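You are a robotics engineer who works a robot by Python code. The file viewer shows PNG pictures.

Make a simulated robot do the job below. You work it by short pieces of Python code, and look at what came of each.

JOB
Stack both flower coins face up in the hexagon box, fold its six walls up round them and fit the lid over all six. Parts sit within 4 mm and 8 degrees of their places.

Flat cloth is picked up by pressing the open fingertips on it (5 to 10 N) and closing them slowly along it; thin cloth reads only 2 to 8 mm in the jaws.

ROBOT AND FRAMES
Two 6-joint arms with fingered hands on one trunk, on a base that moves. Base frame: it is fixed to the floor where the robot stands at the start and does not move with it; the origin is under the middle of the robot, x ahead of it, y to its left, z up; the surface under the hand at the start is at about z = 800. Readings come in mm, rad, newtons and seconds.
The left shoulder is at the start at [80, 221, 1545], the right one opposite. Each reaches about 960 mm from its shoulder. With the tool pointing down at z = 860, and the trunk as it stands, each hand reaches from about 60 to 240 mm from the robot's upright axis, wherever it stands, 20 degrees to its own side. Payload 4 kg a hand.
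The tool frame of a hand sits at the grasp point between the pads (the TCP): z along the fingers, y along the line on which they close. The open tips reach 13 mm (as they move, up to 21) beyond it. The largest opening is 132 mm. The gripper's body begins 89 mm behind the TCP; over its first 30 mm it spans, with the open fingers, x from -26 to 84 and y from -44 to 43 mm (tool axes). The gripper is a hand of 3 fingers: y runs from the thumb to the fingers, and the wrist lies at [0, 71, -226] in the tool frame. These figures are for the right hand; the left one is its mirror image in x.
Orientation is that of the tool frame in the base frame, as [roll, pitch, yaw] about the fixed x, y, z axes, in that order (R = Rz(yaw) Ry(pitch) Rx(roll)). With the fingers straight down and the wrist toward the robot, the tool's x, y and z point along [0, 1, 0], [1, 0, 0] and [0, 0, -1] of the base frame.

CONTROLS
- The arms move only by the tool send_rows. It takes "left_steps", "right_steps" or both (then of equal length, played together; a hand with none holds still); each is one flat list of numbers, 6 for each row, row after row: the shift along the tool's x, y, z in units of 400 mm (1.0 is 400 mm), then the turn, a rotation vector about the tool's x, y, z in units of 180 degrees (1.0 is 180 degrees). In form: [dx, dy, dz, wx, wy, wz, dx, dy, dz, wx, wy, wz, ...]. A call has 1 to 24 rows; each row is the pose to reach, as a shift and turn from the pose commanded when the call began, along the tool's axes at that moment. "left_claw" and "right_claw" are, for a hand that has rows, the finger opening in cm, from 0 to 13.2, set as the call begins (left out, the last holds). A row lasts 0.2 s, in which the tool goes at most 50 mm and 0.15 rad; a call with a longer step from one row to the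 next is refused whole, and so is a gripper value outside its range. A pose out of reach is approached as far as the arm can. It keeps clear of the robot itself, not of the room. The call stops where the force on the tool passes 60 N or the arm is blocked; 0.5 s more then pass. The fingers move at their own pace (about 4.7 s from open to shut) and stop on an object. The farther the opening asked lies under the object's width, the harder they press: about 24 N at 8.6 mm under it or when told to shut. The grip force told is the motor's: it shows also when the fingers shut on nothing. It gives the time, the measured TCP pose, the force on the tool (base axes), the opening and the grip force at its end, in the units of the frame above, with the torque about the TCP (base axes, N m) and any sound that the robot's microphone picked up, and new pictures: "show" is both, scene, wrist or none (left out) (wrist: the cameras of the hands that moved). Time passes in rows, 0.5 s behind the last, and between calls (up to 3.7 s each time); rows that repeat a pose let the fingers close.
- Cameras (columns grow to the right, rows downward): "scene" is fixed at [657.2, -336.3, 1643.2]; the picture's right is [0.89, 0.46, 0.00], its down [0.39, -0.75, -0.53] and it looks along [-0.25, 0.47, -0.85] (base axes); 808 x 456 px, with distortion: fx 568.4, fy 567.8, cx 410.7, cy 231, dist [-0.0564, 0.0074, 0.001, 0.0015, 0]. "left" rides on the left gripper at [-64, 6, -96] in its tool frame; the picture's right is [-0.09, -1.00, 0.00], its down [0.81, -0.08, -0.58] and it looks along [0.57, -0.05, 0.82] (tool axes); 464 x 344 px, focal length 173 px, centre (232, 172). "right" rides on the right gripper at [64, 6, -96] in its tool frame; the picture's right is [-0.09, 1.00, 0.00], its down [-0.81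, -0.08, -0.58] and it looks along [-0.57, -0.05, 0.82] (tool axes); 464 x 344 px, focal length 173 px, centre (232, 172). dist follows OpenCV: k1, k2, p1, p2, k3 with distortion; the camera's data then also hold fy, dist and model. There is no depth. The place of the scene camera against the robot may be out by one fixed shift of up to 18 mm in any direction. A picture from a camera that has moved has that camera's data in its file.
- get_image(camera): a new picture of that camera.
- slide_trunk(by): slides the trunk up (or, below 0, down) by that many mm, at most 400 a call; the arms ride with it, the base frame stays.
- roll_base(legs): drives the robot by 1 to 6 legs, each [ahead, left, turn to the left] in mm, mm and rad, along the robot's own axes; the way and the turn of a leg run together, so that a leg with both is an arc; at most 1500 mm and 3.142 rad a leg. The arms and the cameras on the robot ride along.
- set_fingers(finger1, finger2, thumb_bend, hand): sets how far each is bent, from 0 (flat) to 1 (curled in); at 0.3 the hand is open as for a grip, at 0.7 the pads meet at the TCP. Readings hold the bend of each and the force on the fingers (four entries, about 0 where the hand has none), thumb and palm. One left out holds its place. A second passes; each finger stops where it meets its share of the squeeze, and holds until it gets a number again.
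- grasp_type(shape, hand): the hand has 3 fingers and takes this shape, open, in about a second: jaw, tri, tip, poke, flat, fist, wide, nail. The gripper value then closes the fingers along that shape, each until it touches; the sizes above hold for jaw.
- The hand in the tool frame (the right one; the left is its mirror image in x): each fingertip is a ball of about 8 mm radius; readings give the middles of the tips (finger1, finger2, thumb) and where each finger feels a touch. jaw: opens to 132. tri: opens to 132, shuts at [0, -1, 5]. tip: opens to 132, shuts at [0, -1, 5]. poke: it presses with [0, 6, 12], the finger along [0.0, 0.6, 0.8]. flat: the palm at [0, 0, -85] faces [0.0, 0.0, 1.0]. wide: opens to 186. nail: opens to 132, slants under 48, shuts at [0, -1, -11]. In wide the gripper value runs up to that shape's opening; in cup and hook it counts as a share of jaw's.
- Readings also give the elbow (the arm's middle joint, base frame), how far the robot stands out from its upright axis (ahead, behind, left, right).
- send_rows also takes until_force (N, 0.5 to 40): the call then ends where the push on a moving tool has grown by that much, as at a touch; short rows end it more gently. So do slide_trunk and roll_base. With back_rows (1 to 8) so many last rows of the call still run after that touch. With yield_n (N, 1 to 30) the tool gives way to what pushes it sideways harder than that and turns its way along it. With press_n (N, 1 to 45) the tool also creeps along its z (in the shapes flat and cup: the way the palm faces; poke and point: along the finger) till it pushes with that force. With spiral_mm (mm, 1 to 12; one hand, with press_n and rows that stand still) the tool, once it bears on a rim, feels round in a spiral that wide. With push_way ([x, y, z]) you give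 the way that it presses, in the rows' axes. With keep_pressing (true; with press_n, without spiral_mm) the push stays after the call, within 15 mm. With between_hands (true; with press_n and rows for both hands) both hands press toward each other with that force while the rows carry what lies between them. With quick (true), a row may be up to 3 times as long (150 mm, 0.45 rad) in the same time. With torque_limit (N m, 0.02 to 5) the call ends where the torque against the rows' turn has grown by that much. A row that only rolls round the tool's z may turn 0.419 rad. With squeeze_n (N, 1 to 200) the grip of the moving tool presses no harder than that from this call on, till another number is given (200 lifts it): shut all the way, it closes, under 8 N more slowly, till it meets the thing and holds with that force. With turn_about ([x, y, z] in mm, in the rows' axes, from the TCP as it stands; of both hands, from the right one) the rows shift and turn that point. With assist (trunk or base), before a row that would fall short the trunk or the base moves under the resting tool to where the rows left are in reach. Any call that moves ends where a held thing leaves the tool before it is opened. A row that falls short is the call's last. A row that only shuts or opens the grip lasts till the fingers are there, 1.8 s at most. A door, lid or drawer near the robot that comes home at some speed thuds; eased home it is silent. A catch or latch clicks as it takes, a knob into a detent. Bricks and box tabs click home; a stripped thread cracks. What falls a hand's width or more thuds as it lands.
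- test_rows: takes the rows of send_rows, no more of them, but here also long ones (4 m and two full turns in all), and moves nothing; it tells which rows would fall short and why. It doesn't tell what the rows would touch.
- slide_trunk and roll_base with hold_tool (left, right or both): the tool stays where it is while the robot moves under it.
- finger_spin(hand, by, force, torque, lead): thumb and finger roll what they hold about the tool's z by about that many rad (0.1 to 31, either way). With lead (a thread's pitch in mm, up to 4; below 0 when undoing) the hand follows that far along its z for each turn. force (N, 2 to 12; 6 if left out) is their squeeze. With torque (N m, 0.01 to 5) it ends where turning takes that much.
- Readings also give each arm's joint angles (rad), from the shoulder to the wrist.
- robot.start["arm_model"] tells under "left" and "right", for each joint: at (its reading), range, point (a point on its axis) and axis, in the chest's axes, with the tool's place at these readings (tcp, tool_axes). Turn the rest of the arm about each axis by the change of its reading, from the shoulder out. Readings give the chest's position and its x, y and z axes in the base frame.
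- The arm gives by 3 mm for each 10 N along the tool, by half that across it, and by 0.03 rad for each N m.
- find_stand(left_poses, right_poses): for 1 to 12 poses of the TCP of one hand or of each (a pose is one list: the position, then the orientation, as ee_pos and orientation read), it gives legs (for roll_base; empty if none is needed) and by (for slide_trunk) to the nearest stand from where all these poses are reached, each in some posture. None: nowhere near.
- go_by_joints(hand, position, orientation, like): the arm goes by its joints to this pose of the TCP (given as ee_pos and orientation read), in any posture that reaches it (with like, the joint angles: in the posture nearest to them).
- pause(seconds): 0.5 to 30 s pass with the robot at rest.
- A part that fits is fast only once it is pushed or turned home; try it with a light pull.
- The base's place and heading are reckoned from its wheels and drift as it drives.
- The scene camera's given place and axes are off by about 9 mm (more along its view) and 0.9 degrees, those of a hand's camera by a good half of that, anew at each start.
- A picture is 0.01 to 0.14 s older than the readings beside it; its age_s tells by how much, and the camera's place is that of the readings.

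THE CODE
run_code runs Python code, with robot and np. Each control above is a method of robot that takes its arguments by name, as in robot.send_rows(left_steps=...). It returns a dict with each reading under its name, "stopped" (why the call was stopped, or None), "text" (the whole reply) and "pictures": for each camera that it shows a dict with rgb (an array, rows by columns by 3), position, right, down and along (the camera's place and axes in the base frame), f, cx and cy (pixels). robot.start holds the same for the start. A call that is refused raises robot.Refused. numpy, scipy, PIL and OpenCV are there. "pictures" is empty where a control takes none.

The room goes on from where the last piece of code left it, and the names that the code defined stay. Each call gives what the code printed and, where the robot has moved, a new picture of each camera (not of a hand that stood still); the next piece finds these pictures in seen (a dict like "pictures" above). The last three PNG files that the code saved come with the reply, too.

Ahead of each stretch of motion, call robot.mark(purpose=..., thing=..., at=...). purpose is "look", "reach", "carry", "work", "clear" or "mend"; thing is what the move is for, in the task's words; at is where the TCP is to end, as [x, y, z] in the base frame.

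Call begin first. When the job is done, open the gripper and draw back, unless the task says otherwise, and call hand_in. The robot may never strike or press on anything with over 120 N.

Request:
begin()

```text
The code runs in /workdir/runs/start0.
time: 0.0
left_ee_pos: [690.4, 443.4, 1024.0]
left_orientation: [2.669, -0.163, 1.61]
left_ft_force: [0.3, 0.6, -0.1]
left_torque: [-0.01, -0.01, -0.03]
left_opening: 132.0
left_gripper_force: 0.1
left_shape: jaw
left_bend: [0.3, 0.3, 0.3]
left_finger forces: [0.1, 0.1, 0.1, 0.0, 0.0, 0.0]
left_fingertips: [[-12.2, 74.3, 4.8], [12.2, 74.2, 4.6], [0.2, -74.5, 4.0]]
left_joint angles: [0.311, 0.627, 0.0, 1.031, -0.222, -1.826, -0.291]
left_elbow: [317.7, 298.3, 1265.2]
right_ee_pos: [665.2, -151.3, 1020.7]
right_orientation: [-3.14, 0.0, 1.571]
right_ft_force: [-0.5, -0.8, 0.3]
right_torque: [0.0, 0.03, 0.04]
right_opening: 131.8
right_gripper_force: 0.1
right_shape: jaw
right_bend: [0.3, 0.3, 0.3]
right_finger forces: [0.0, 0.1, 0.0, 0.1, 0.0, 0.0]
right_fingertips: [[12.1, 73.4, 5.1], [-11.4, 73.7, 5.5], [-0.1, -75.1, 3.0]]
right_joint angles: [-0.105, 0.983, 0.0, 0.344, 0.075, -2.019, 0.113]
right_elbow: [408.9, -186.9, 1369.7]
trunk travel left (down, up): [-798.0, 42.0]
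robot x, y, heading: [-0.9, 3.2, 0.001]
stands out: [795.0, 290.0, 466.0, 298.0]
chest position: [6.2, 1.2, 1545.6]
chest axes: [[1.0, 0.0, -0.0038], [0.0, 1.0, -0.0007], [0.0038, 0.0007, 1.0]]
at 0 s; pictures: scene, right, left
```

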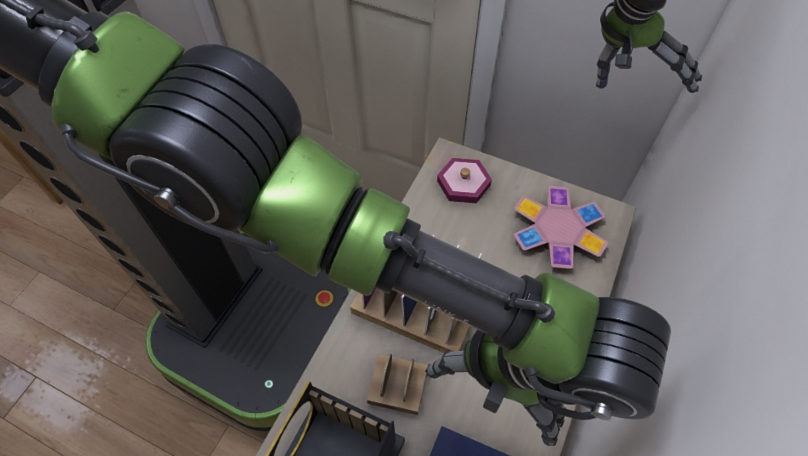

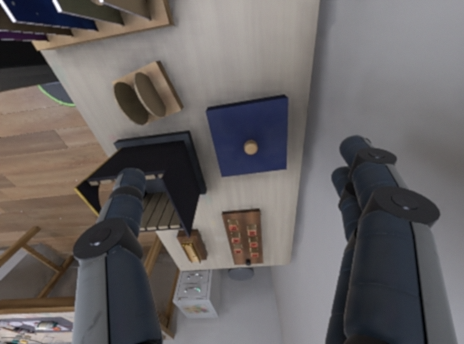

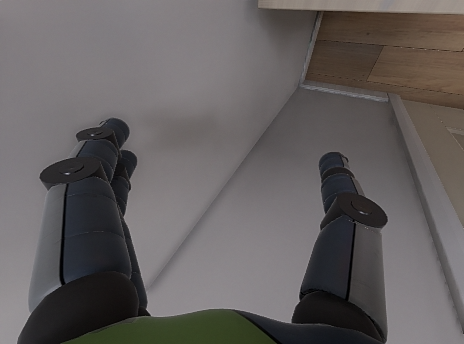

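```python
from PIL import Image
import cv2
S=robot.start
print(S.keys())
for k,p in S['pictures'].items():
    print(k,{a:(b if a!='rgb' else b.shape) for a,b in p.items()})
print(S['arm_model'])
def crop(p,box,sc,name):
    im=Image.fromarray(p['rgb'] if isinstance(p,dict) else p).crop(box)
    im=im.resize((int(im.width*sc),int(im.height*sc)),Image.BICUBIC); im.save(name)
P=S['pictures']
crop(P['scene'],(420,130,640,290),5,'a.png')
crop(P['scene'],(330,260,530,456),5,'b.png')
crop(P['right'],(20,0,320,225),4,'c.png')
```

```text
dict_keys(['stopped', 'text', 'time', 'left_ee_pos', 'left_orientation', 'left_ft_force', 'left_torque', 'left_opening', 'left_gripper_force', 'left_shape', 'left_bend', 'left_finger forces', 'left_fingertips', 'left_joint angles', 'left_elbow', 'right_ee_pos', 'right_orientation', 'right_ft_force', 'right_torque', 'right_opening', 'right_gripper_force', 'right_shape', 'right_bend', 'right_finger forces', 'right_fingertips', 'right_joint angles', 'right_elbow', 'trunk travel left (down, up)', 'robot x, y, heading', 'stands out', 'chest position', 'chest axes', 'pictures', 'arm_model'])
scene {'position': array([ 657.2, -336.3, 1643.2]), 'right': array([0.8869, 0.4619, 0.    ]), 'down': array([ 0.3905, -0.7497, -0.5343]), 'along': array([-0.2468,  0.4739, -0.8453]), 'f': 568.4, 'cx': 410.7, 'cy': 231.0, 'fy': 567.8, 'dist': array([-0.0564,  0.0074,  0.001 ,  0.0015,  0.    ]), 'model': 'radial', 'age_s': 0.042, 'rgb': (456, 808, 3)}
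right {'position': array([ 671.1,  -87.7, 1116.6]), 'right': array([ 9.959e-01, -9.100e-02, -5.000e-04]), 'down': array([-0.0741, -0.8143,  0.5757]), 'along': array([-0.0528, -0.5733, -0.8176]), 'f': 173.3, 'cx': 232.0, 'cy': 172.0, 'age_s': 0.031, 'rgb': (344, 464, 3)}
left {'position': array([ 652.7,  363.1, 1099.3]), 'right': array([-0.8851, -0.0526, -0.4625]), 'down': array([-0.358 ,  0.7118,  0.6043]), 'along': array([ 0.2974,  0.7005, -0.6488]), 'f': 173.3, 'cx': 232.0, 'cy': 172.0, 'age_s': 0.033, 'rgb': (344, 464, 3)}
{'left': {'at': [0.31102, 0.62692, 0.0, 1.03079, -0.22183, -1.82492, -0.29077], 'range': [[-1.8675, 1.8675], [-1.15192, 2.16421], [0.0, 0.0], [0.03491, 2.56563], [-2.86234, 2.86234], [-2.00713, 2.00713], [-3.00197, 3.00197]], 'point': [[73.7, 219.6, 104.2], [74.1, 219.7, 0.6], [137.3, 240.0, -90.3], [313.8, 296.7, -279.9], [420.9, 331.1, -307.8], [641.4, 402.0, -286.7], [625.8, 412.6, -354.1]], 'axis': [[-0.0038, -0.0007, 1.0], [0.3061, -0.952, 0.0005], [0.0, 0.0, 0.0], [0.3061, -0.952, 0.0005], [-0.9481, -0.3049, -0.0906], [0.3176, -0.9227, -0.2186], [0.2219, -0.1518, 0.9632]], 'slides': [False, False, False, False, False, False, False], 'tcp': [681.5, 441.9, -516.2], 'tool_axes': [[-0.04, 0.9856, 0.1646], [0.8889, -0.0401, 0.4563], [0.4563, 0.1645, -0.8745]]}, 'right': {'at': [-0.10489, 0.9821, 0.0, 0.34435, 0.07453, -2.01882, 0.11275], 'range': [[-1.8675, 1.8675], [-1.15192, 2.16421], [0.0, 0.0], [0.03491, 2.56563], [-2.86234, 2.86234], [-2.00713, 2.00713], [-3.00197, 3.00197]], 'point': [[73.7, -222.0, 103.9], [74.1, -221.9, 0.3], [167.4, -212.1, -61.8], [405.9, -187.0, -175.1], [502.6, -176.8, -238.0], [727.3, -153.1, -293.4], [682.6, -153.1, -347.3]], 'axis': [[0.0038, 0.0007, -1.0], [0.1047, -0.9945, -0.0003], [0.0, 0.0, 0.0], [0.1047, -0.9945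, -0.0003], [0.9659, 0.1017, -0.2381], [0.0868, -0.9936, -0.0726], [-0.6383, 0.0005, -0.7698]], 'slides': [False, False, False, False, False, False, False], 'tcp': [657.9, -153.0, -519.4], 'tool_axes': [[-0.0001, 1.0, 0.0007], [1.0, 0.0001, 0.0058], [0.0058, 0.0007, -1.0]]}}
at 0 s; pictures: a.png, b.png, c.png
```

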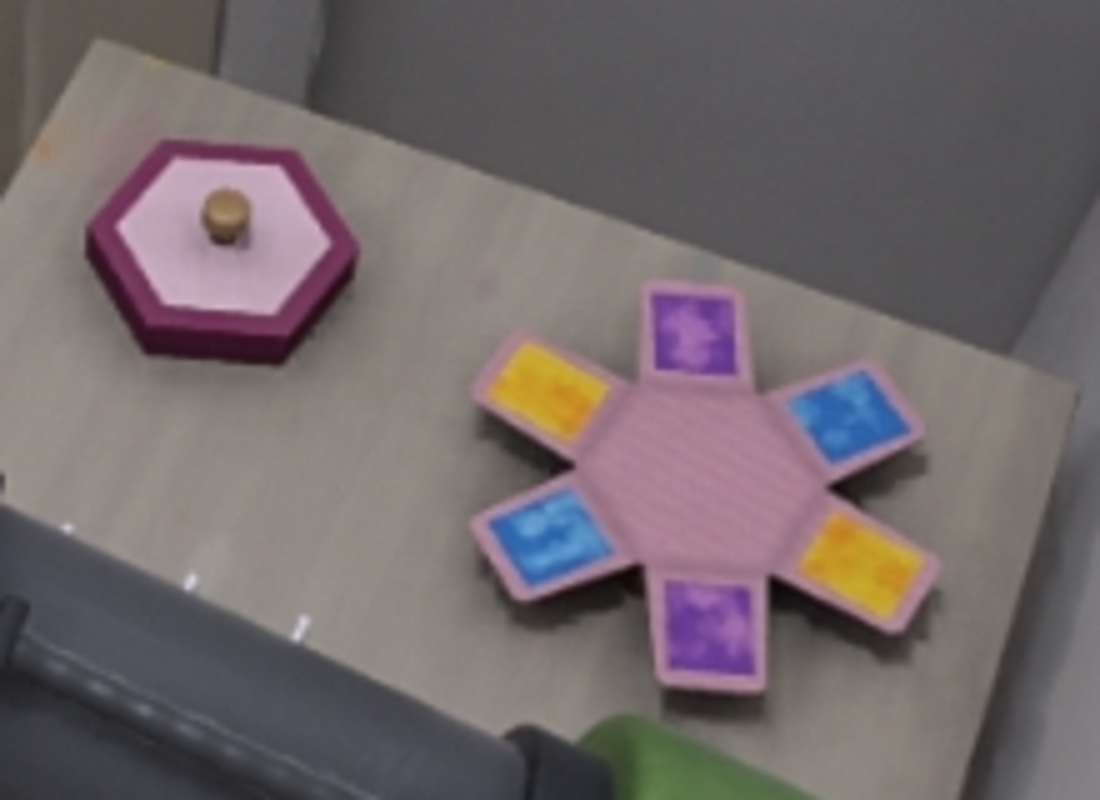

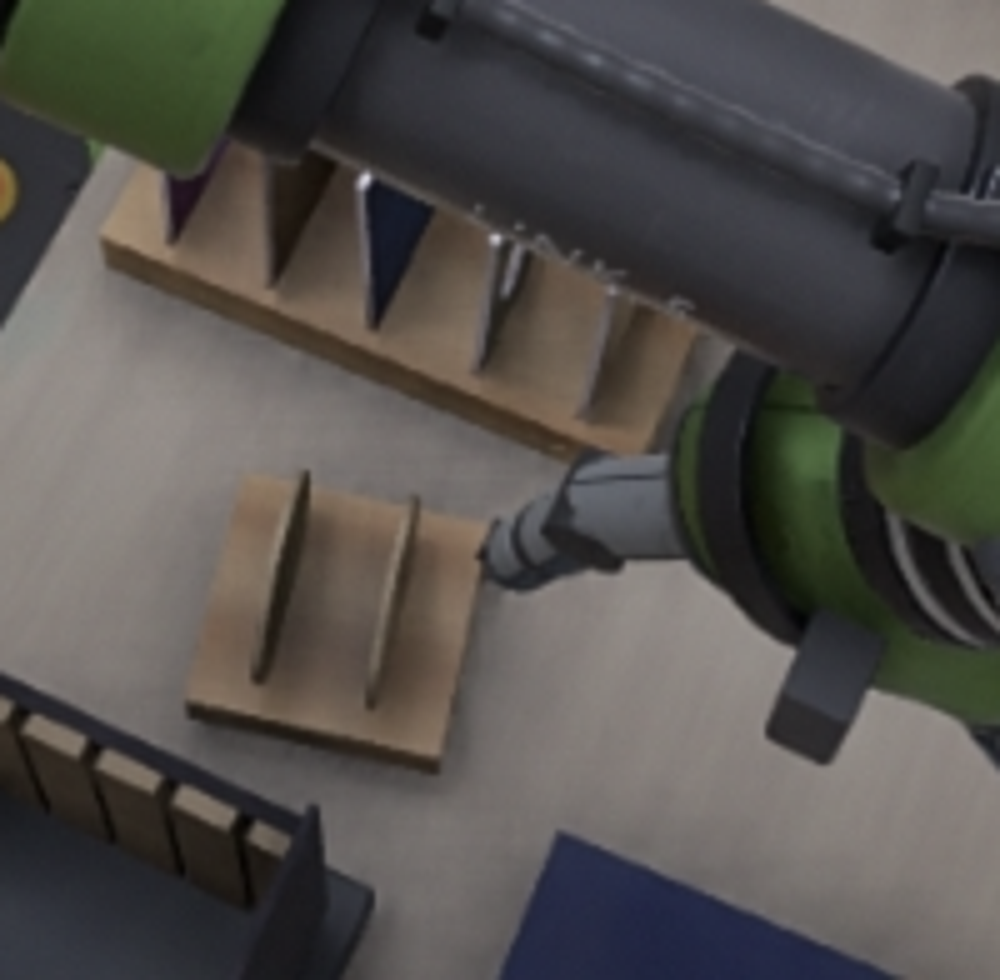

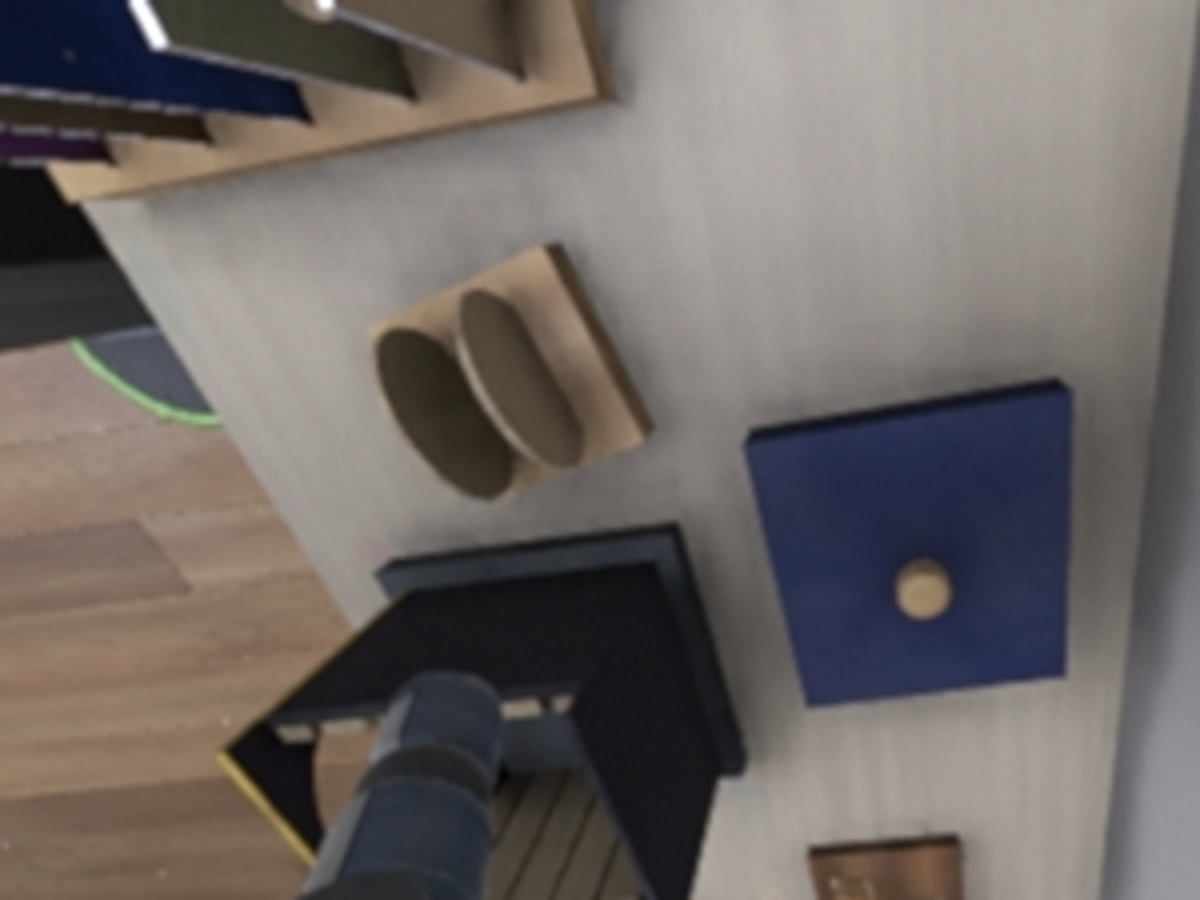

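```python
from scipy.spatial.transform import Rotation as Rot
from scipy.optimize import least_squares
np.set_printoptions(precision=3,suppress=True,linewidth=160)
def ray(p,u,v):
    f=p['f'];fy=p.get('fy',f)
    if 'dist' in p:
        K=np.array([[f,0,p['cx']],[0,fy,p['cy']],[0,0,1]])
        x,y=cv2.undistortPoints(np.array([[[u,v]]],float),K,np.array(p['dist']))[0,0]
    else: x=(u-p['cx'])/f;y=(v-p['cy'])/fy
    d=x*np.array(p['right'])+y*np.array(p['down'])+np.array(p['along'])
    return np.array(p['position'],float),d/np.linalg.norm(d)
def onz(p,u,v,z):
    o,d=ray(p,u,v);return o+d*(z-o[2])/d[2]
def proj(p,X):
    X=np.atleast_2d(X)-np.array(p['position'])
    z=X@np.array(p['along']);x=X@np.array(p['right'])/z;y=X@np.array(p['down'])/z
    if 'dist' in p:
        k1,k2,p1,p2,k3=p['dist'];r2=x*x+y*y;c=1+k1*r2+k2*r2*r2+k3*r2**3
        x,y=x*c+2*p1*x*y+p2*(r2+2*x*x),y*c+p1*(r2+2*y*y)+2*p2*x*y
    return np.stack([p['cx']+p['f']*x,p['cy']+p.get('fy',p['f'])*y],1)
def tri(obs):
    A=np.zeros((3,3));b=np.zeros(3);rs=[]
    for p,u,v in obs:
        o,d=ray(p,u,v);M=np.eye(3)-np.outer(d,d);A+=M;b+=M@o;rs.append((o,M))
    X=np.linalg.solve(A,b);return X,[round(float(np.linalg.norm(M@(X-o))),1) for o,M in rs]
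sc=P['scene'];rc=P['right'];lc=P['left']
A=lambda u,v:(420+u/5-.5,130+v/5-.5)
B=lambda u,v:(330+u/5-.5,260+v/5-.5)
C=lambda u,v:(20+u/4-.5,v/4-.5)
for n,b,c in [('blk far +x',(490,522),(545,245)),('blk far -x',(243,477),(368,330)),('blk near +x',(440,755),(643,440)),('blue corner',(560,832),(747,440)),('rack +x',(645,455),(598,95)),('rack -x',(100,235),(50,165))]:
    print(n,tri([(sc,*B(*b)),(rc,*C(*c))]))
for n,a,z in [('tab1',(97,40),800),('tab2',(1078,387),800),('box c',(702,478),803),('knob',(227,210),840),('lid bottom',(145,353),800),('lid b2',(283,365),800)]:
    print(n,onz(sc,*A(*a),z))
for a in [(640,385),(758,393),(828,482),(772,575),(643,565),(575,465)]:print('hex',onz(sc,*A(*a),803))
for a in [(645,283),(740,287),(872,360),(925,432),(940,565),(895,632),(765,693),(660,685),(520,602),(470,525),(472,393),(520,332)]:print('wall',onz(sc,*A(*a),815))
for a in [(163,140),(298,150),(360,245),(290,335),(143,325),(87,228)]:print('lid',onz(sc,*A(*a),820))
for b in [(305,472),(258,682),(414,497),(370,707)]:print('coin',onz(sc,*B(*b),840))
for uv in [(258,456),(560,456),(620,270)]:print('table',onz(sc,*uv,800))
```

```text
blk far +x (array([558.424, -84.529, 838.601]), [10.0, 10.0])
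blk far -x (array([ 484.1  , -104.264,  832.487]), [8.4, 8.4])
blk near +x (array([ 577.501, -150.979,  847.417]), [9.0, 9.0])
blue corner (array([ 617.29 , -154.286,  853.533]), [9.2, 9.2])
rack +x (array([591.234, -49.635, 851.066]), [10.2, 10.2])
rack -x (array([398.477, -49.336, 821.443]), [3.8, 3.8])
tab1 [359.638 354.779 800.   ]
tab2 [748.544 370.932 800.   ]
box c [639.729 267.405 803.   ]
knob [450.469 270.889 840.   ]
lid bottom [441.216 227.177 800.   ]
lid b2 [487.904 245.509 800.   ]
hex [606.346 295.076 803.   ]
hex [645.451 311.58  803.   ]
hex [680.029 286.546 803.   ]
hex [674.808 240.607 803.   ]
hex [633.611 223.711 803.   ]
hex [597.821 251.718 803.   ]
wall [593.031 329.759 815.   ]
wall [624.465 344.206 815.   ]
wall [677.411 335.202 815.   ]
wall [703.692 313.872 815.   ]
wall [724.693 262.972 815.   ]
wall [718.942 230.196 815.   ]
wall [687.392 187.47  815.   ]
wall [655.205 174.173 815.   ]
wall [601.968 182.561 815.   ]
wall [575.377 203.342 815.   ]
wall [555.281 255.084 815.   ]
wall [560.623 287.956 815.   ]
lid [410.282 305.214 820.   ]
lid [456.974 324.182 820.   ]
lid [495.049 293.727 820.   ]
lid [488.807 244.854 820.   ]
lid [440.424 224.575 820.   ]
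lid [403.4   254.699 820.   ]
coin [495.296 -89.968 840.   ]
coin [ 513.245 -150.938  840.   ]
coin [527.303 -81.909 840.   ]
coin [ 544.712 -142.505  840.   ]
table [ 393.16 -298.7   800.  ]
table [ 772.481 -100.517  800.   ]
table [761.106 230.781 800.   ]
at 0 s; pictures: none, as the robot has not moved
```

```python
def Rof(r,h): return Rot.from_euler('xyz',r[h+'_orientation']).as_matrix()
def tips(r,h): return np.array(r[h+'_ee_pos'])+np.array(r[h+'_fingertips'])@Rof(r,h).T
def view(p,box,s,name,pts=(),lines=(),circ=(),gam=1.0,grid=0):
    rgb=p['rgb'] if isinstance(p,dict) else p
    rgb=(255*(np.clip(rgb,0,255)/255.)**gam).astype(np.uint8)
    im=np.array(Image.fromarray(rgb).crop(box).resize((int((box[2]-box[0])*s),int((box[3]-box[1])*s)),Image.BICUBIC))
    T=lambda q:(int(round(((q[0]+.5-box[0])*s-.5)*16)),int(round(((q[1]+.5-box[1])*s-.5)*16)))
    for q in pts: cv2.circle(im,T(q),32,(0,255,0),-1,cv2.LINE_AA,4)
    for q,r in circ: cv2.circle(im,T(q),int(r*s*16),(255,0,0),1,cv2.LINE_AA,4)
    for L in lines:
        for a,b in zip(L[:-1],L[1:]): cv2.line(im,T(a),T(b),(0,255,0),1,cv2.LINE_AA,4)
    if grid:
        for u in range((box[0]//grid+1)*grid,box[2],grid):
            x=int((u+.5-box[0])*s);cv2.line(im,(x,0),(x,8),(255,255,0));cv2.putText(im,str(u),(x-12,20),0,.4,(255,255,0))
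        for v in range((box[1]//grid+1)*grid,box[3],grid):
            y=int((v+.5-box[1])*s);cv2.line(im,(0,y),(8,y),(255,255,0));cv2.putText(im,str(v),(10,y+4),0,.4,(255,255,0))
    if name: Image.fromarray(im).save(name)
    return im
def avg(cam,n=6):
    ps=[robot.get_image(camera=cam)['pictures'][cam] for i in range(n)]
    p=dict(ps[-1]);p['rgb']=np.mean([q['rgb'] for q in ps],0).round().astype(np.uint8);return p
g=robot.get_image(camera='scene');print(g.keys(),g['text'])
sc0=avg('scene');rc0=avg('right');lc0=avg('left')
def tipc(p,r,h): 
    X=tips(r,h);return [(q,8*p['f']/((x-p['position'])@p['along'])) for q,x in zip(proj(p,X),X)]
a=view(sc0,(580,0,720,110),5,None,circ=tipc(sc0,S,'left'),gam=.7,grid=20)
b=view(sc0,(420,346,580,456),5,None,circ=tipc(sc0,S,'right'),gam=.7,grid=20)
Image.fromarray(np.hstack([a,b])).save('a.png')
view(rc0,(0,0,464,344),3,'b.png',circ=tipc(rc0,S,'right'),gam=.7,grid=20)
view(lc0,(0,0,464,344),3,'c.png',circ=tipc(lc0,S,'left'),gam=.7,grid=20)
print(onz(lc0,306,84,0),onz(lc0,322,14,0),onz(lc0,385,92,0),onz(lc0,259,8,800))
print(robot.get_image(camera='scene')['text'])
```

```text
dict_keys(['stopped', 'text', 'taken', 'pictures']) taken
[749.219 664.911   0.   ] [778.006 381.594   0.   ] [390.433 630.893   0.   ] [768.067 367.43  800.   ]
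taken
at 0 s; pictures: a.png, b.png, c.png
```

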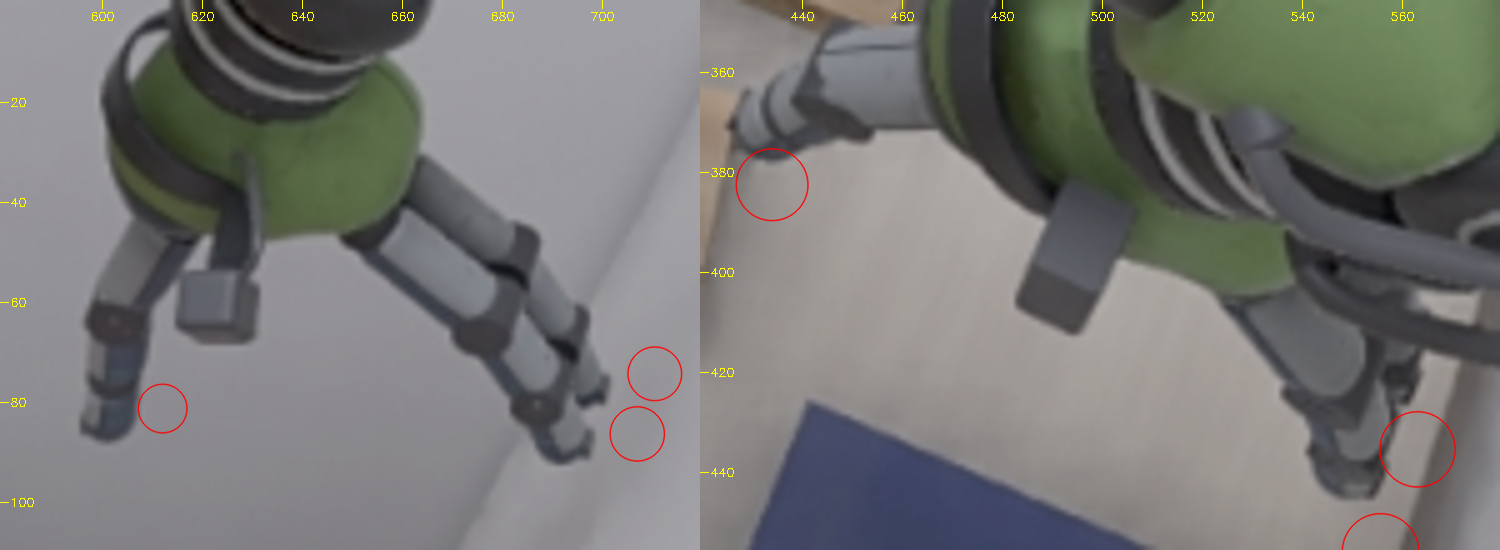

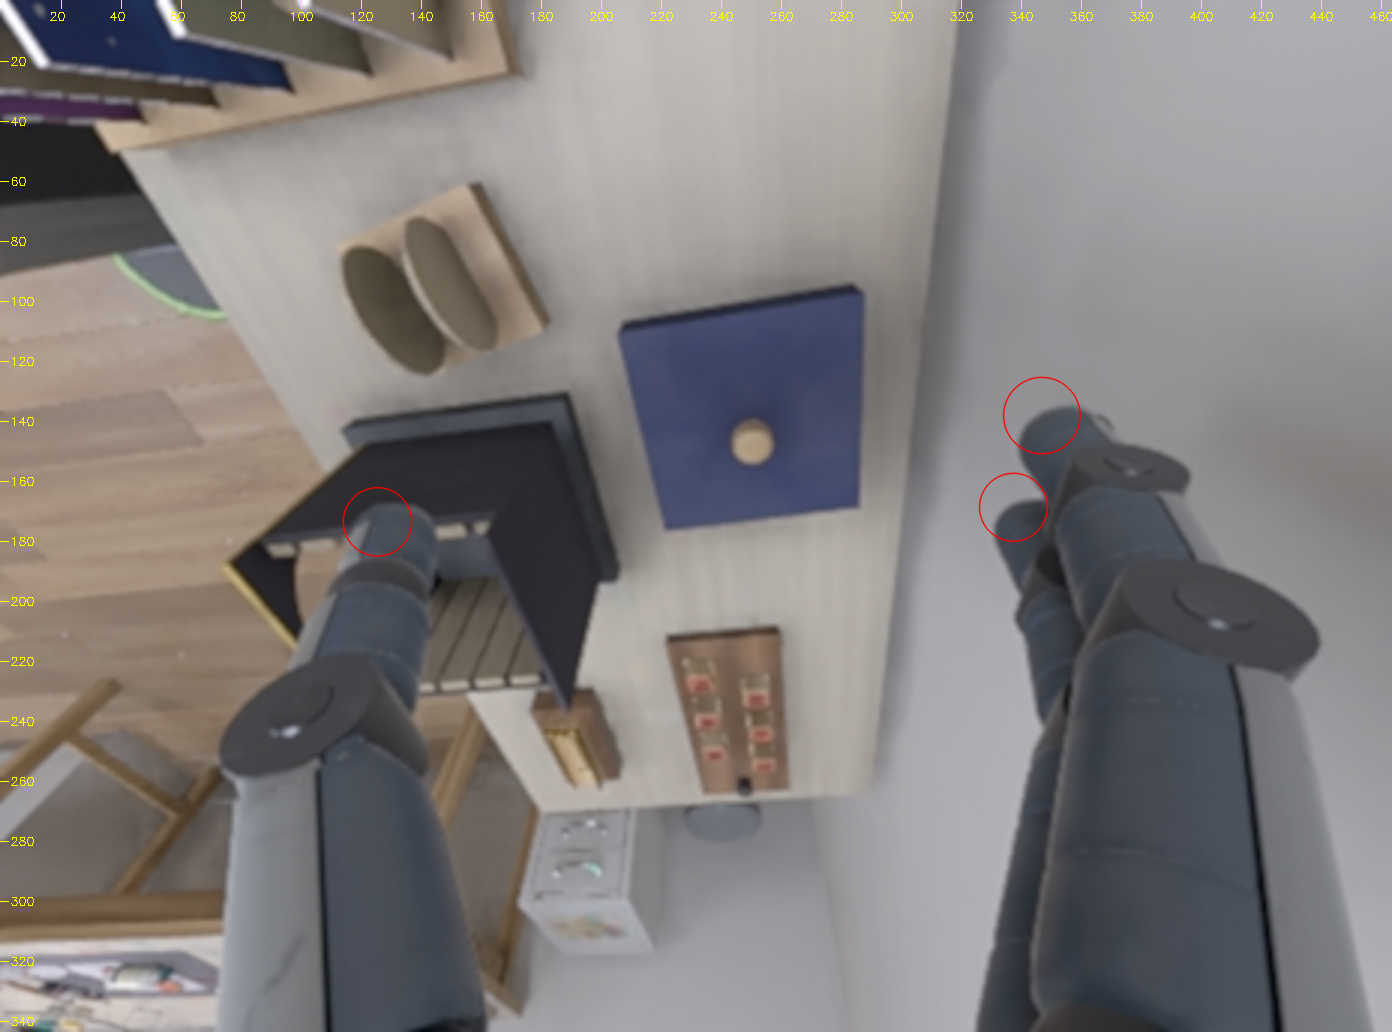

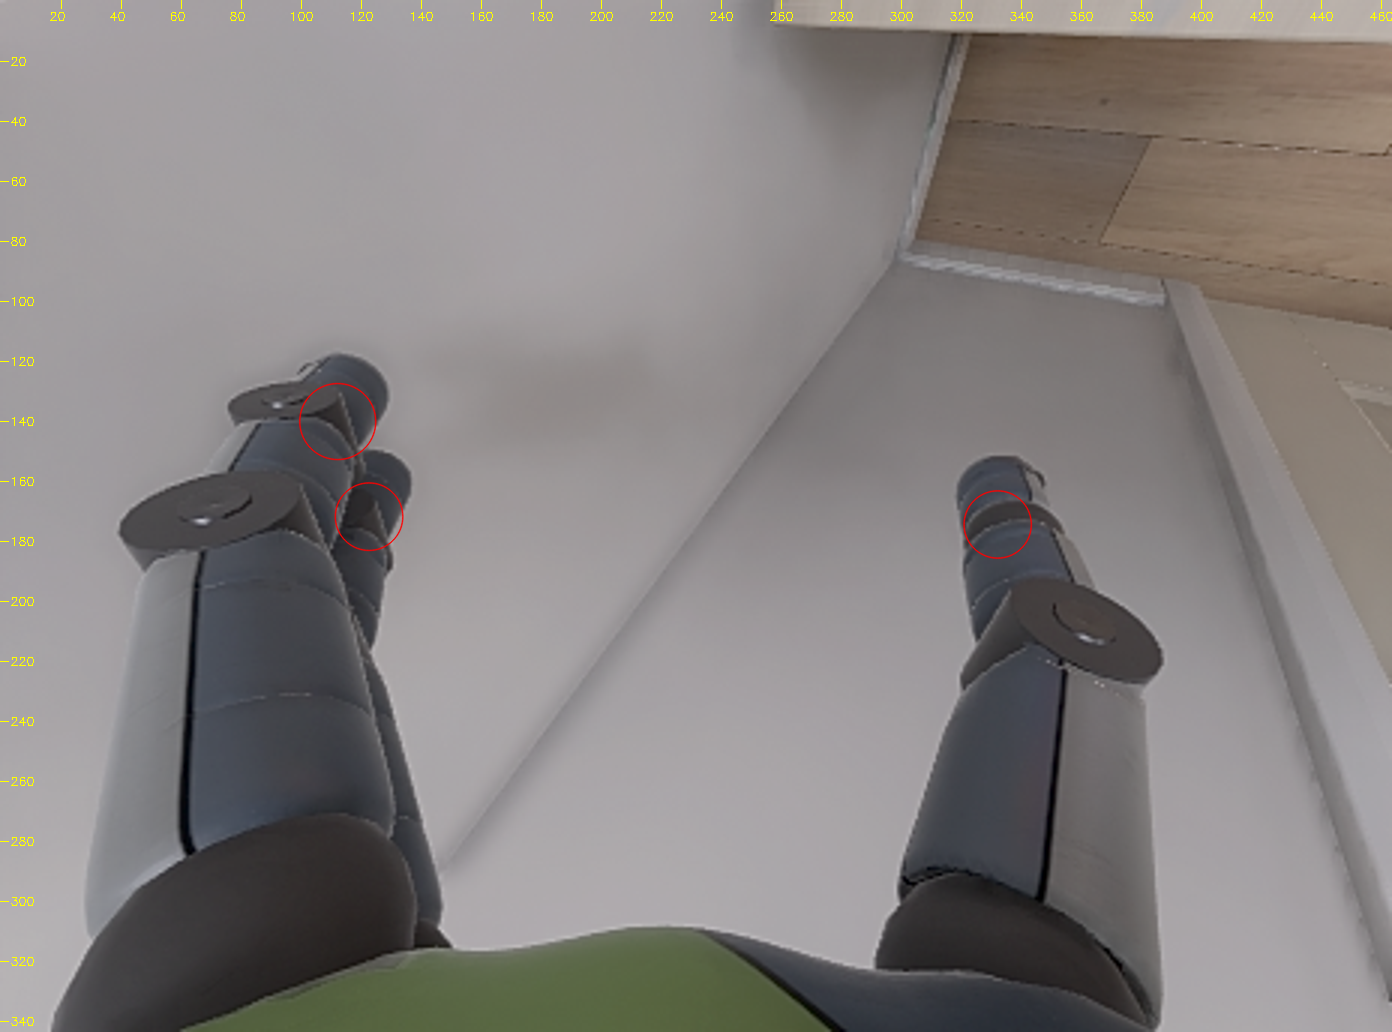

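```python
view(sc0,(250,270,490,456),6,'a.png',gam=.6,grid=10)
view(rc0,(60,40,230,250),6,'b.png',gam=.5,grid=10)
view(sc0,(340,210,520,360),7,'c.png',gam=.7,grid=10)
```

```text
at 0 s; pictures: a.png, b.png, c.png
```

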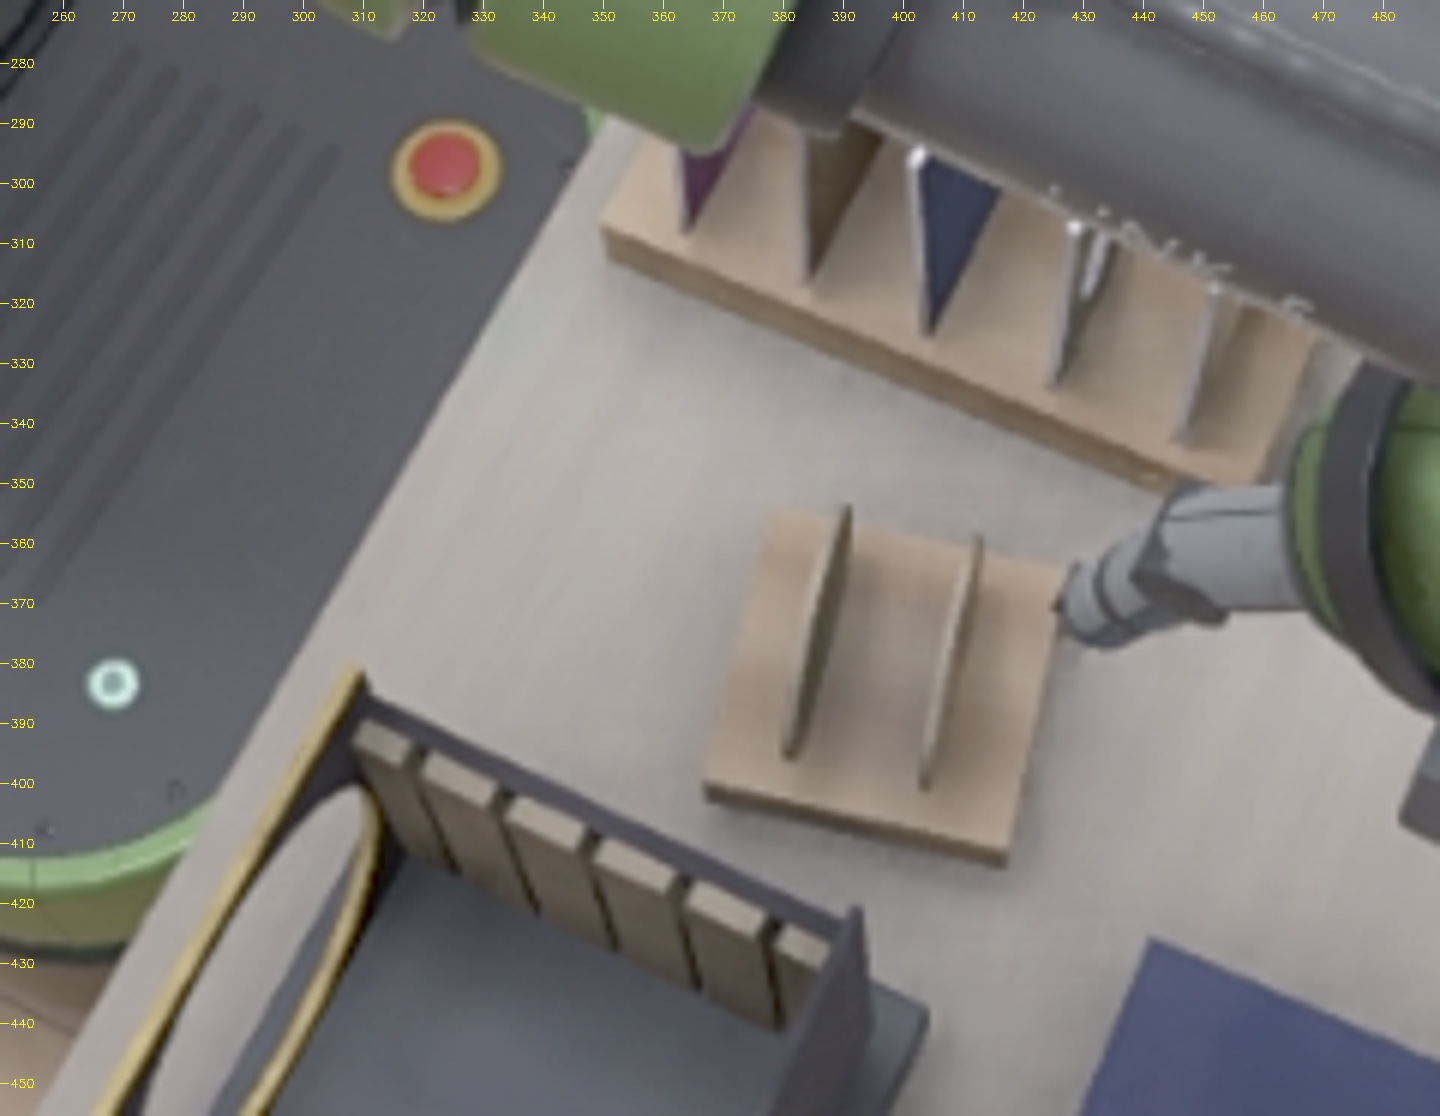

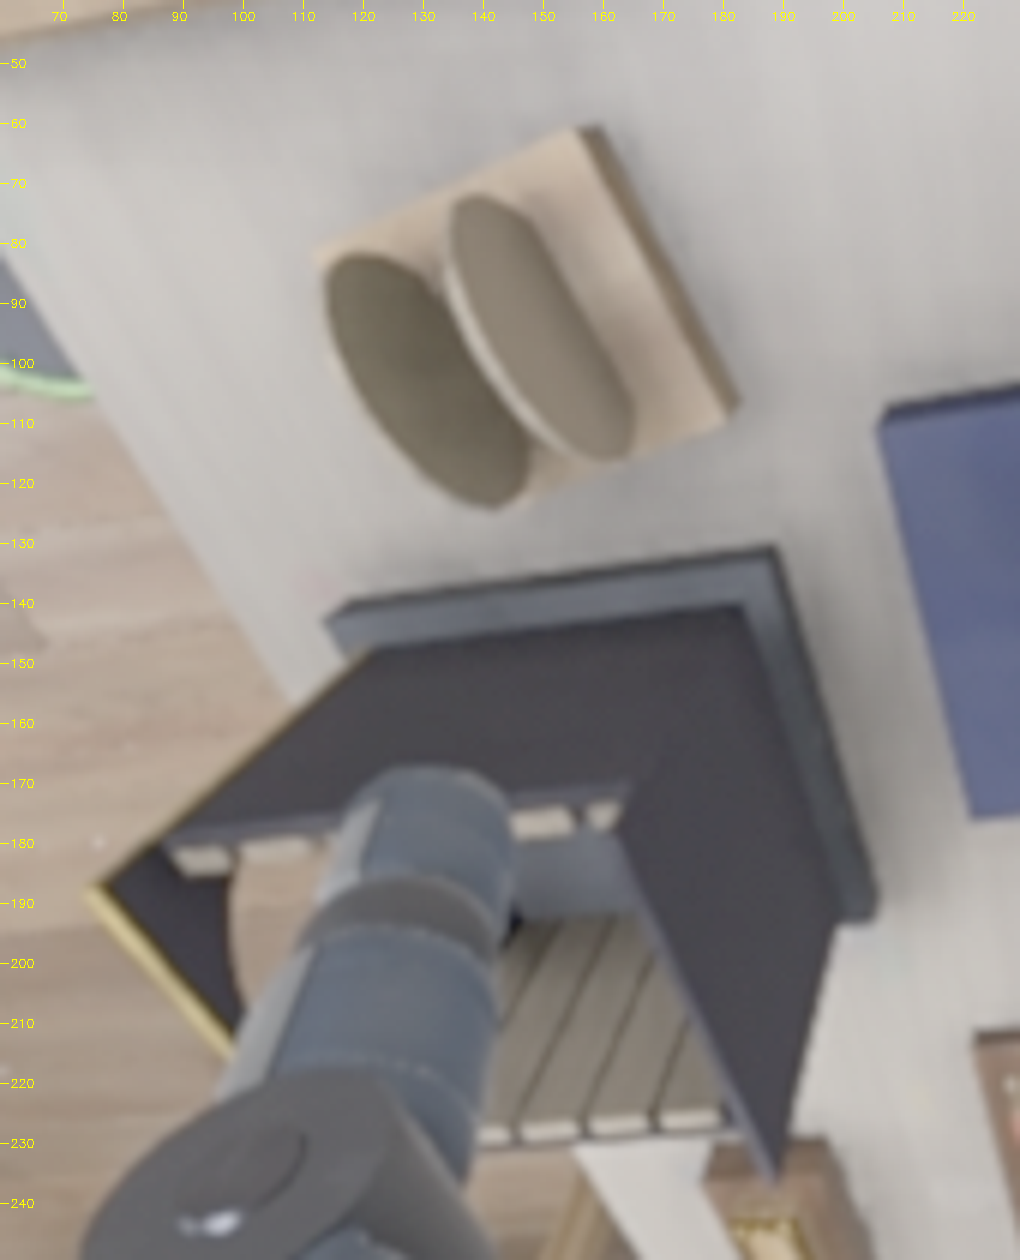

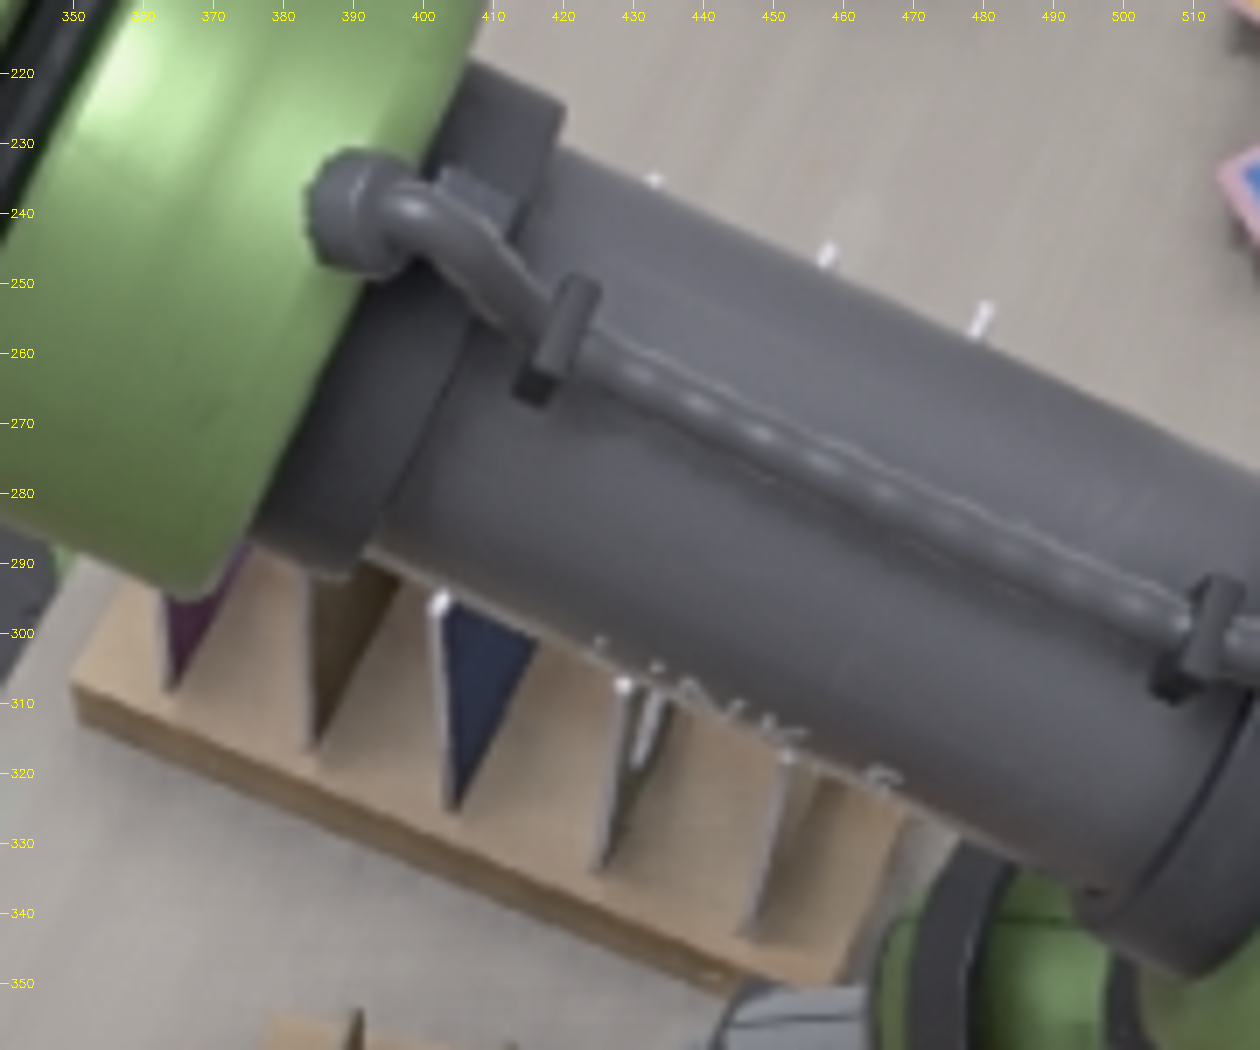

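```python
CAL={c:np.zeros(6) for c in ('scene','right','left')}
def cor(p,c,d=None):
    d=CAL[c] if d is None else d
    Rm=np.stack([p['right'],p['down'],p['along']],1)
    q=dict(p);q['position']=np.array(p['position'])+Rm@d[:3]
    R2=Rm@Rot.from_rotvec(d[3:]).as_matrix();q['right'],q['down'],q['along']=R2.T;return q
def Z(box,s): return lambda u,v:(box[0]+u/s-.5,box[1]+v/s-.5)
OBS=[];FIX=[];PRI=[]
def ob(c,p,n,uv,s=.7): OBS.append((c,p,n,np.array(uv,float),s))
def fx(c,p,X,uv,s=1.2): FIX.append((c,p,np.array(X),np.array(uv,float),s))
tl=tips(S,'left');tr=tips(S,'right')
for X,uv in zip(tl,[(691.9,87.1),(696.1,75.5),(601.1,82.9)]):fx('scene',sc0,X,uv)
fx('scene',sc0,tr[2],(433.9,370.5));fx('scene',sc0,tr[1],(548.9,437.9))
z3=Z((0,0),3)
for X,uv in zip(tr,[(1064,447),(1030,535),(394,540)]):fx('right',rc0,X,z3(*uv),2)
for X,uv in zip(tl,[(345,396),(377,486),(996,493)]):fx('left',lc0,X,z3(*uv),2)
a=Z((250,270),6);b=Z((60,40),6)
for n,s_,r_ in [('blkFP',a(1072,568),b(572,130)),('blkFM',a(772,508),b(312,250)),('blkNP',a(1007,850),b(724,420)),
  ('blue',a(1151,936),b(877,428)),('nookbase',a(930,1010),b(773,553)),('nookF',a(358,665),b(88,888)),('nookB',a(860,903),b(620,835)),('nookW',a(366,695),b(168,838)),
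  ('rackM',a(600,220),z3(112,153)),('p1',a(690,236),z3(146,122)),('p2',a(810,287),z3(219,105)),('p3',a(932,338),z3(294,91)),('p4',a(1057,388),z3(373,75)),('p5',a(1183,443),z3(452,59)),
  ('p3t',a(917,165),z3(42,64)),('p4t',a(1074,232),z3(178,35)),('p5t',a(1215,292),z3(303,5))]:
    ob('scene',sc0,n,s_);ob('right',rc0,n,r_)
ob('scene',sc0,'blkNPb',a(1006,868));ob('right',rc0,'blkNPb',b(742,402))
ob('scene',sc0,'tabFL',A(1078,387));ob('left',lc0,'tabFL',z3(775,0),6)
PRI=[lambda X:[(X['blkNPb'][2]-800)/5,(X['tabFL'][2]-X['blkNPb'][2])/.5],
     lambda X:[(X[k][2]-X['p1'][2])/.5 for k in('p2','p3','p4','p5','rackM')],
     lambda X:[(X[k][2]-X['blkNP'][2])/.5 for k in('blkFP','blkFM')],
     lambda X:[(X[k][i]-X[k+'t'][i])/2 for k in('p3','p4','p5') for i in (0,1)]]
PT={}
SIG={'scene':[11,11,14,.012,.012,.012],'right':[4,4,5,.008,.008,.008],'left':[4,4,5,.008,.008,.008]}
def bundle(verbose=True):
    names=sorted({o[2] for o in OBS});cams=list(CAL)
    for n in names:
        if n not in PT:
            oo=[o for o in OBS if o[2]==n]
            PT[n]=tri([(cor(o[1],o[0]),*o[3]) for o in oo])[0] if len(oo)>1 else onz(cor(oo[0][1],oo[0][0]),*oo[0][3],810)
    def un(x): return {c:x[6*i:6*i+6] for i,c in enumerate(cams)},{n:x[18+3*i:21+3*i] for i,n in enumerate(names)}
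    def res(x):
        D,X=un(x);r=[];cache={}
        def cc(p,c):
            if id(p) not in cache: cache[id(p)]=cor(p,c,D[c])
            return cache[id(p)]
        for c,p,n,uv,s in OBS:r+=list((proj(cc(p,c),X[n])[0]-uv)/s)
        for c,p,Y,uv,s in FIX:r+=list((proj(cc(p,c),Y)[0]-uv)/s)
        for c in cams:r+=list(D[c]/SIG[c])
        for f in PRI:r+=list(f(X))
        return np.array(r)
    x0=np.concatenate([CAL[c] for c in cams]+[PT[n] for n in names])
    s=least_squares(res,x0,x_scale='jac',loss='soft_l1',f_scale=2);D,X=un(s.x);CAL.update(D);PT.update(X)
    r=res(s.x);print('cost',s.cost,len(r))
    for i,o in enumerate(OBS+FIX):
        if np.hypot(*r[2*i:2*i+2])>2.2:print('  big',o[0],o[2],r[2*i:2*i+2])
    for c in cams:print(c,CAL[c][:3],np.degrees(CAL[c][3:]))
    if verbose:
        for n in names:print(n,PT[n].round(1))
bundle()
s_=cor(sc0,'scene');r_=cor(rc0,'right')
for n,q,z in [('tab1',(97,40),800),('box c',(702,478),803),('knob',(227,210),840)]:print(n,onz(s_,*A(*q),z))
for q in [(848,505),(789,760),(979,535),(924,790)]:print('coin',onz(s_,*a(*q),835))
for q in [(40,1116),(600,125)]:print('front',onz(s_,*a(*q),800))
for q in [(957,0),(875,790)]:print('back',onz(r_,*z3(*q),800))
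print(onz(s_,480.5,253,PT['p5t'][2]))
```

```text
cost 18.44355652515374 131
scene [ -4.55    6.645 -33.38 ] [0.082 0.454 0.325]
right [-2.134 -6.613  0.038] [-0.397 -0.732  0.109]
left [-0.464  6.149 -1.634] [-0.282 -0.056  0.133]
blkFM [ 481.5 -104.4  822.5]
blkFP [556.9 -85.2 822.6]
blkNP [ 574.3 -155.3  822.5]
blkNPb [ 574.3 -155.3  803.3]
blue [ 615.6 -159.7  827.2]
nookB [ 565.2 -208.1  938.1]
nookF [ 442.6 -212.2  938.1]
nookW [ 442.8 -214.2  916.4]
nookbase [ 574.7 -196.9  814.1]
p1 [426.1 -49.2 828. ]
p2 [461.9 -47.1 827.9]
p3 [497.  -45.8 827.9]
p3t [495.  -46.7 930.8]
p4 [533.4 -44.  828. ]
p4t [534.7 -44.8 929.8]
p5 [568.8 -42.5 828. ]
p5t [570.4 -42.8 929.5]
rackM [402.7 -57.7 828. ]
tabFL [766.8 369.3 803.3]
tab1 [365.973 358.48  800.   ]
box c [653.859 266.215 803.   ]
knob [458.409 271.971 840.   ]
coin [500.815 -99.147 835.   ]
coin [ 518.667 -163.57   835.   ]
coin [534.125 -91.03  835.   ]
coin [ 551.488 -155.025  835.   ]
front [ 392.256 -316.194  800.   ]
front [378.754 -21.077 800.   ]
back [782.703 -42.109 800.   ]
back [ 812.396 -715.055  800.   ]
[565.015  72.156 929.486]
at 0 s; pictures: none, as the robot has not moved
```

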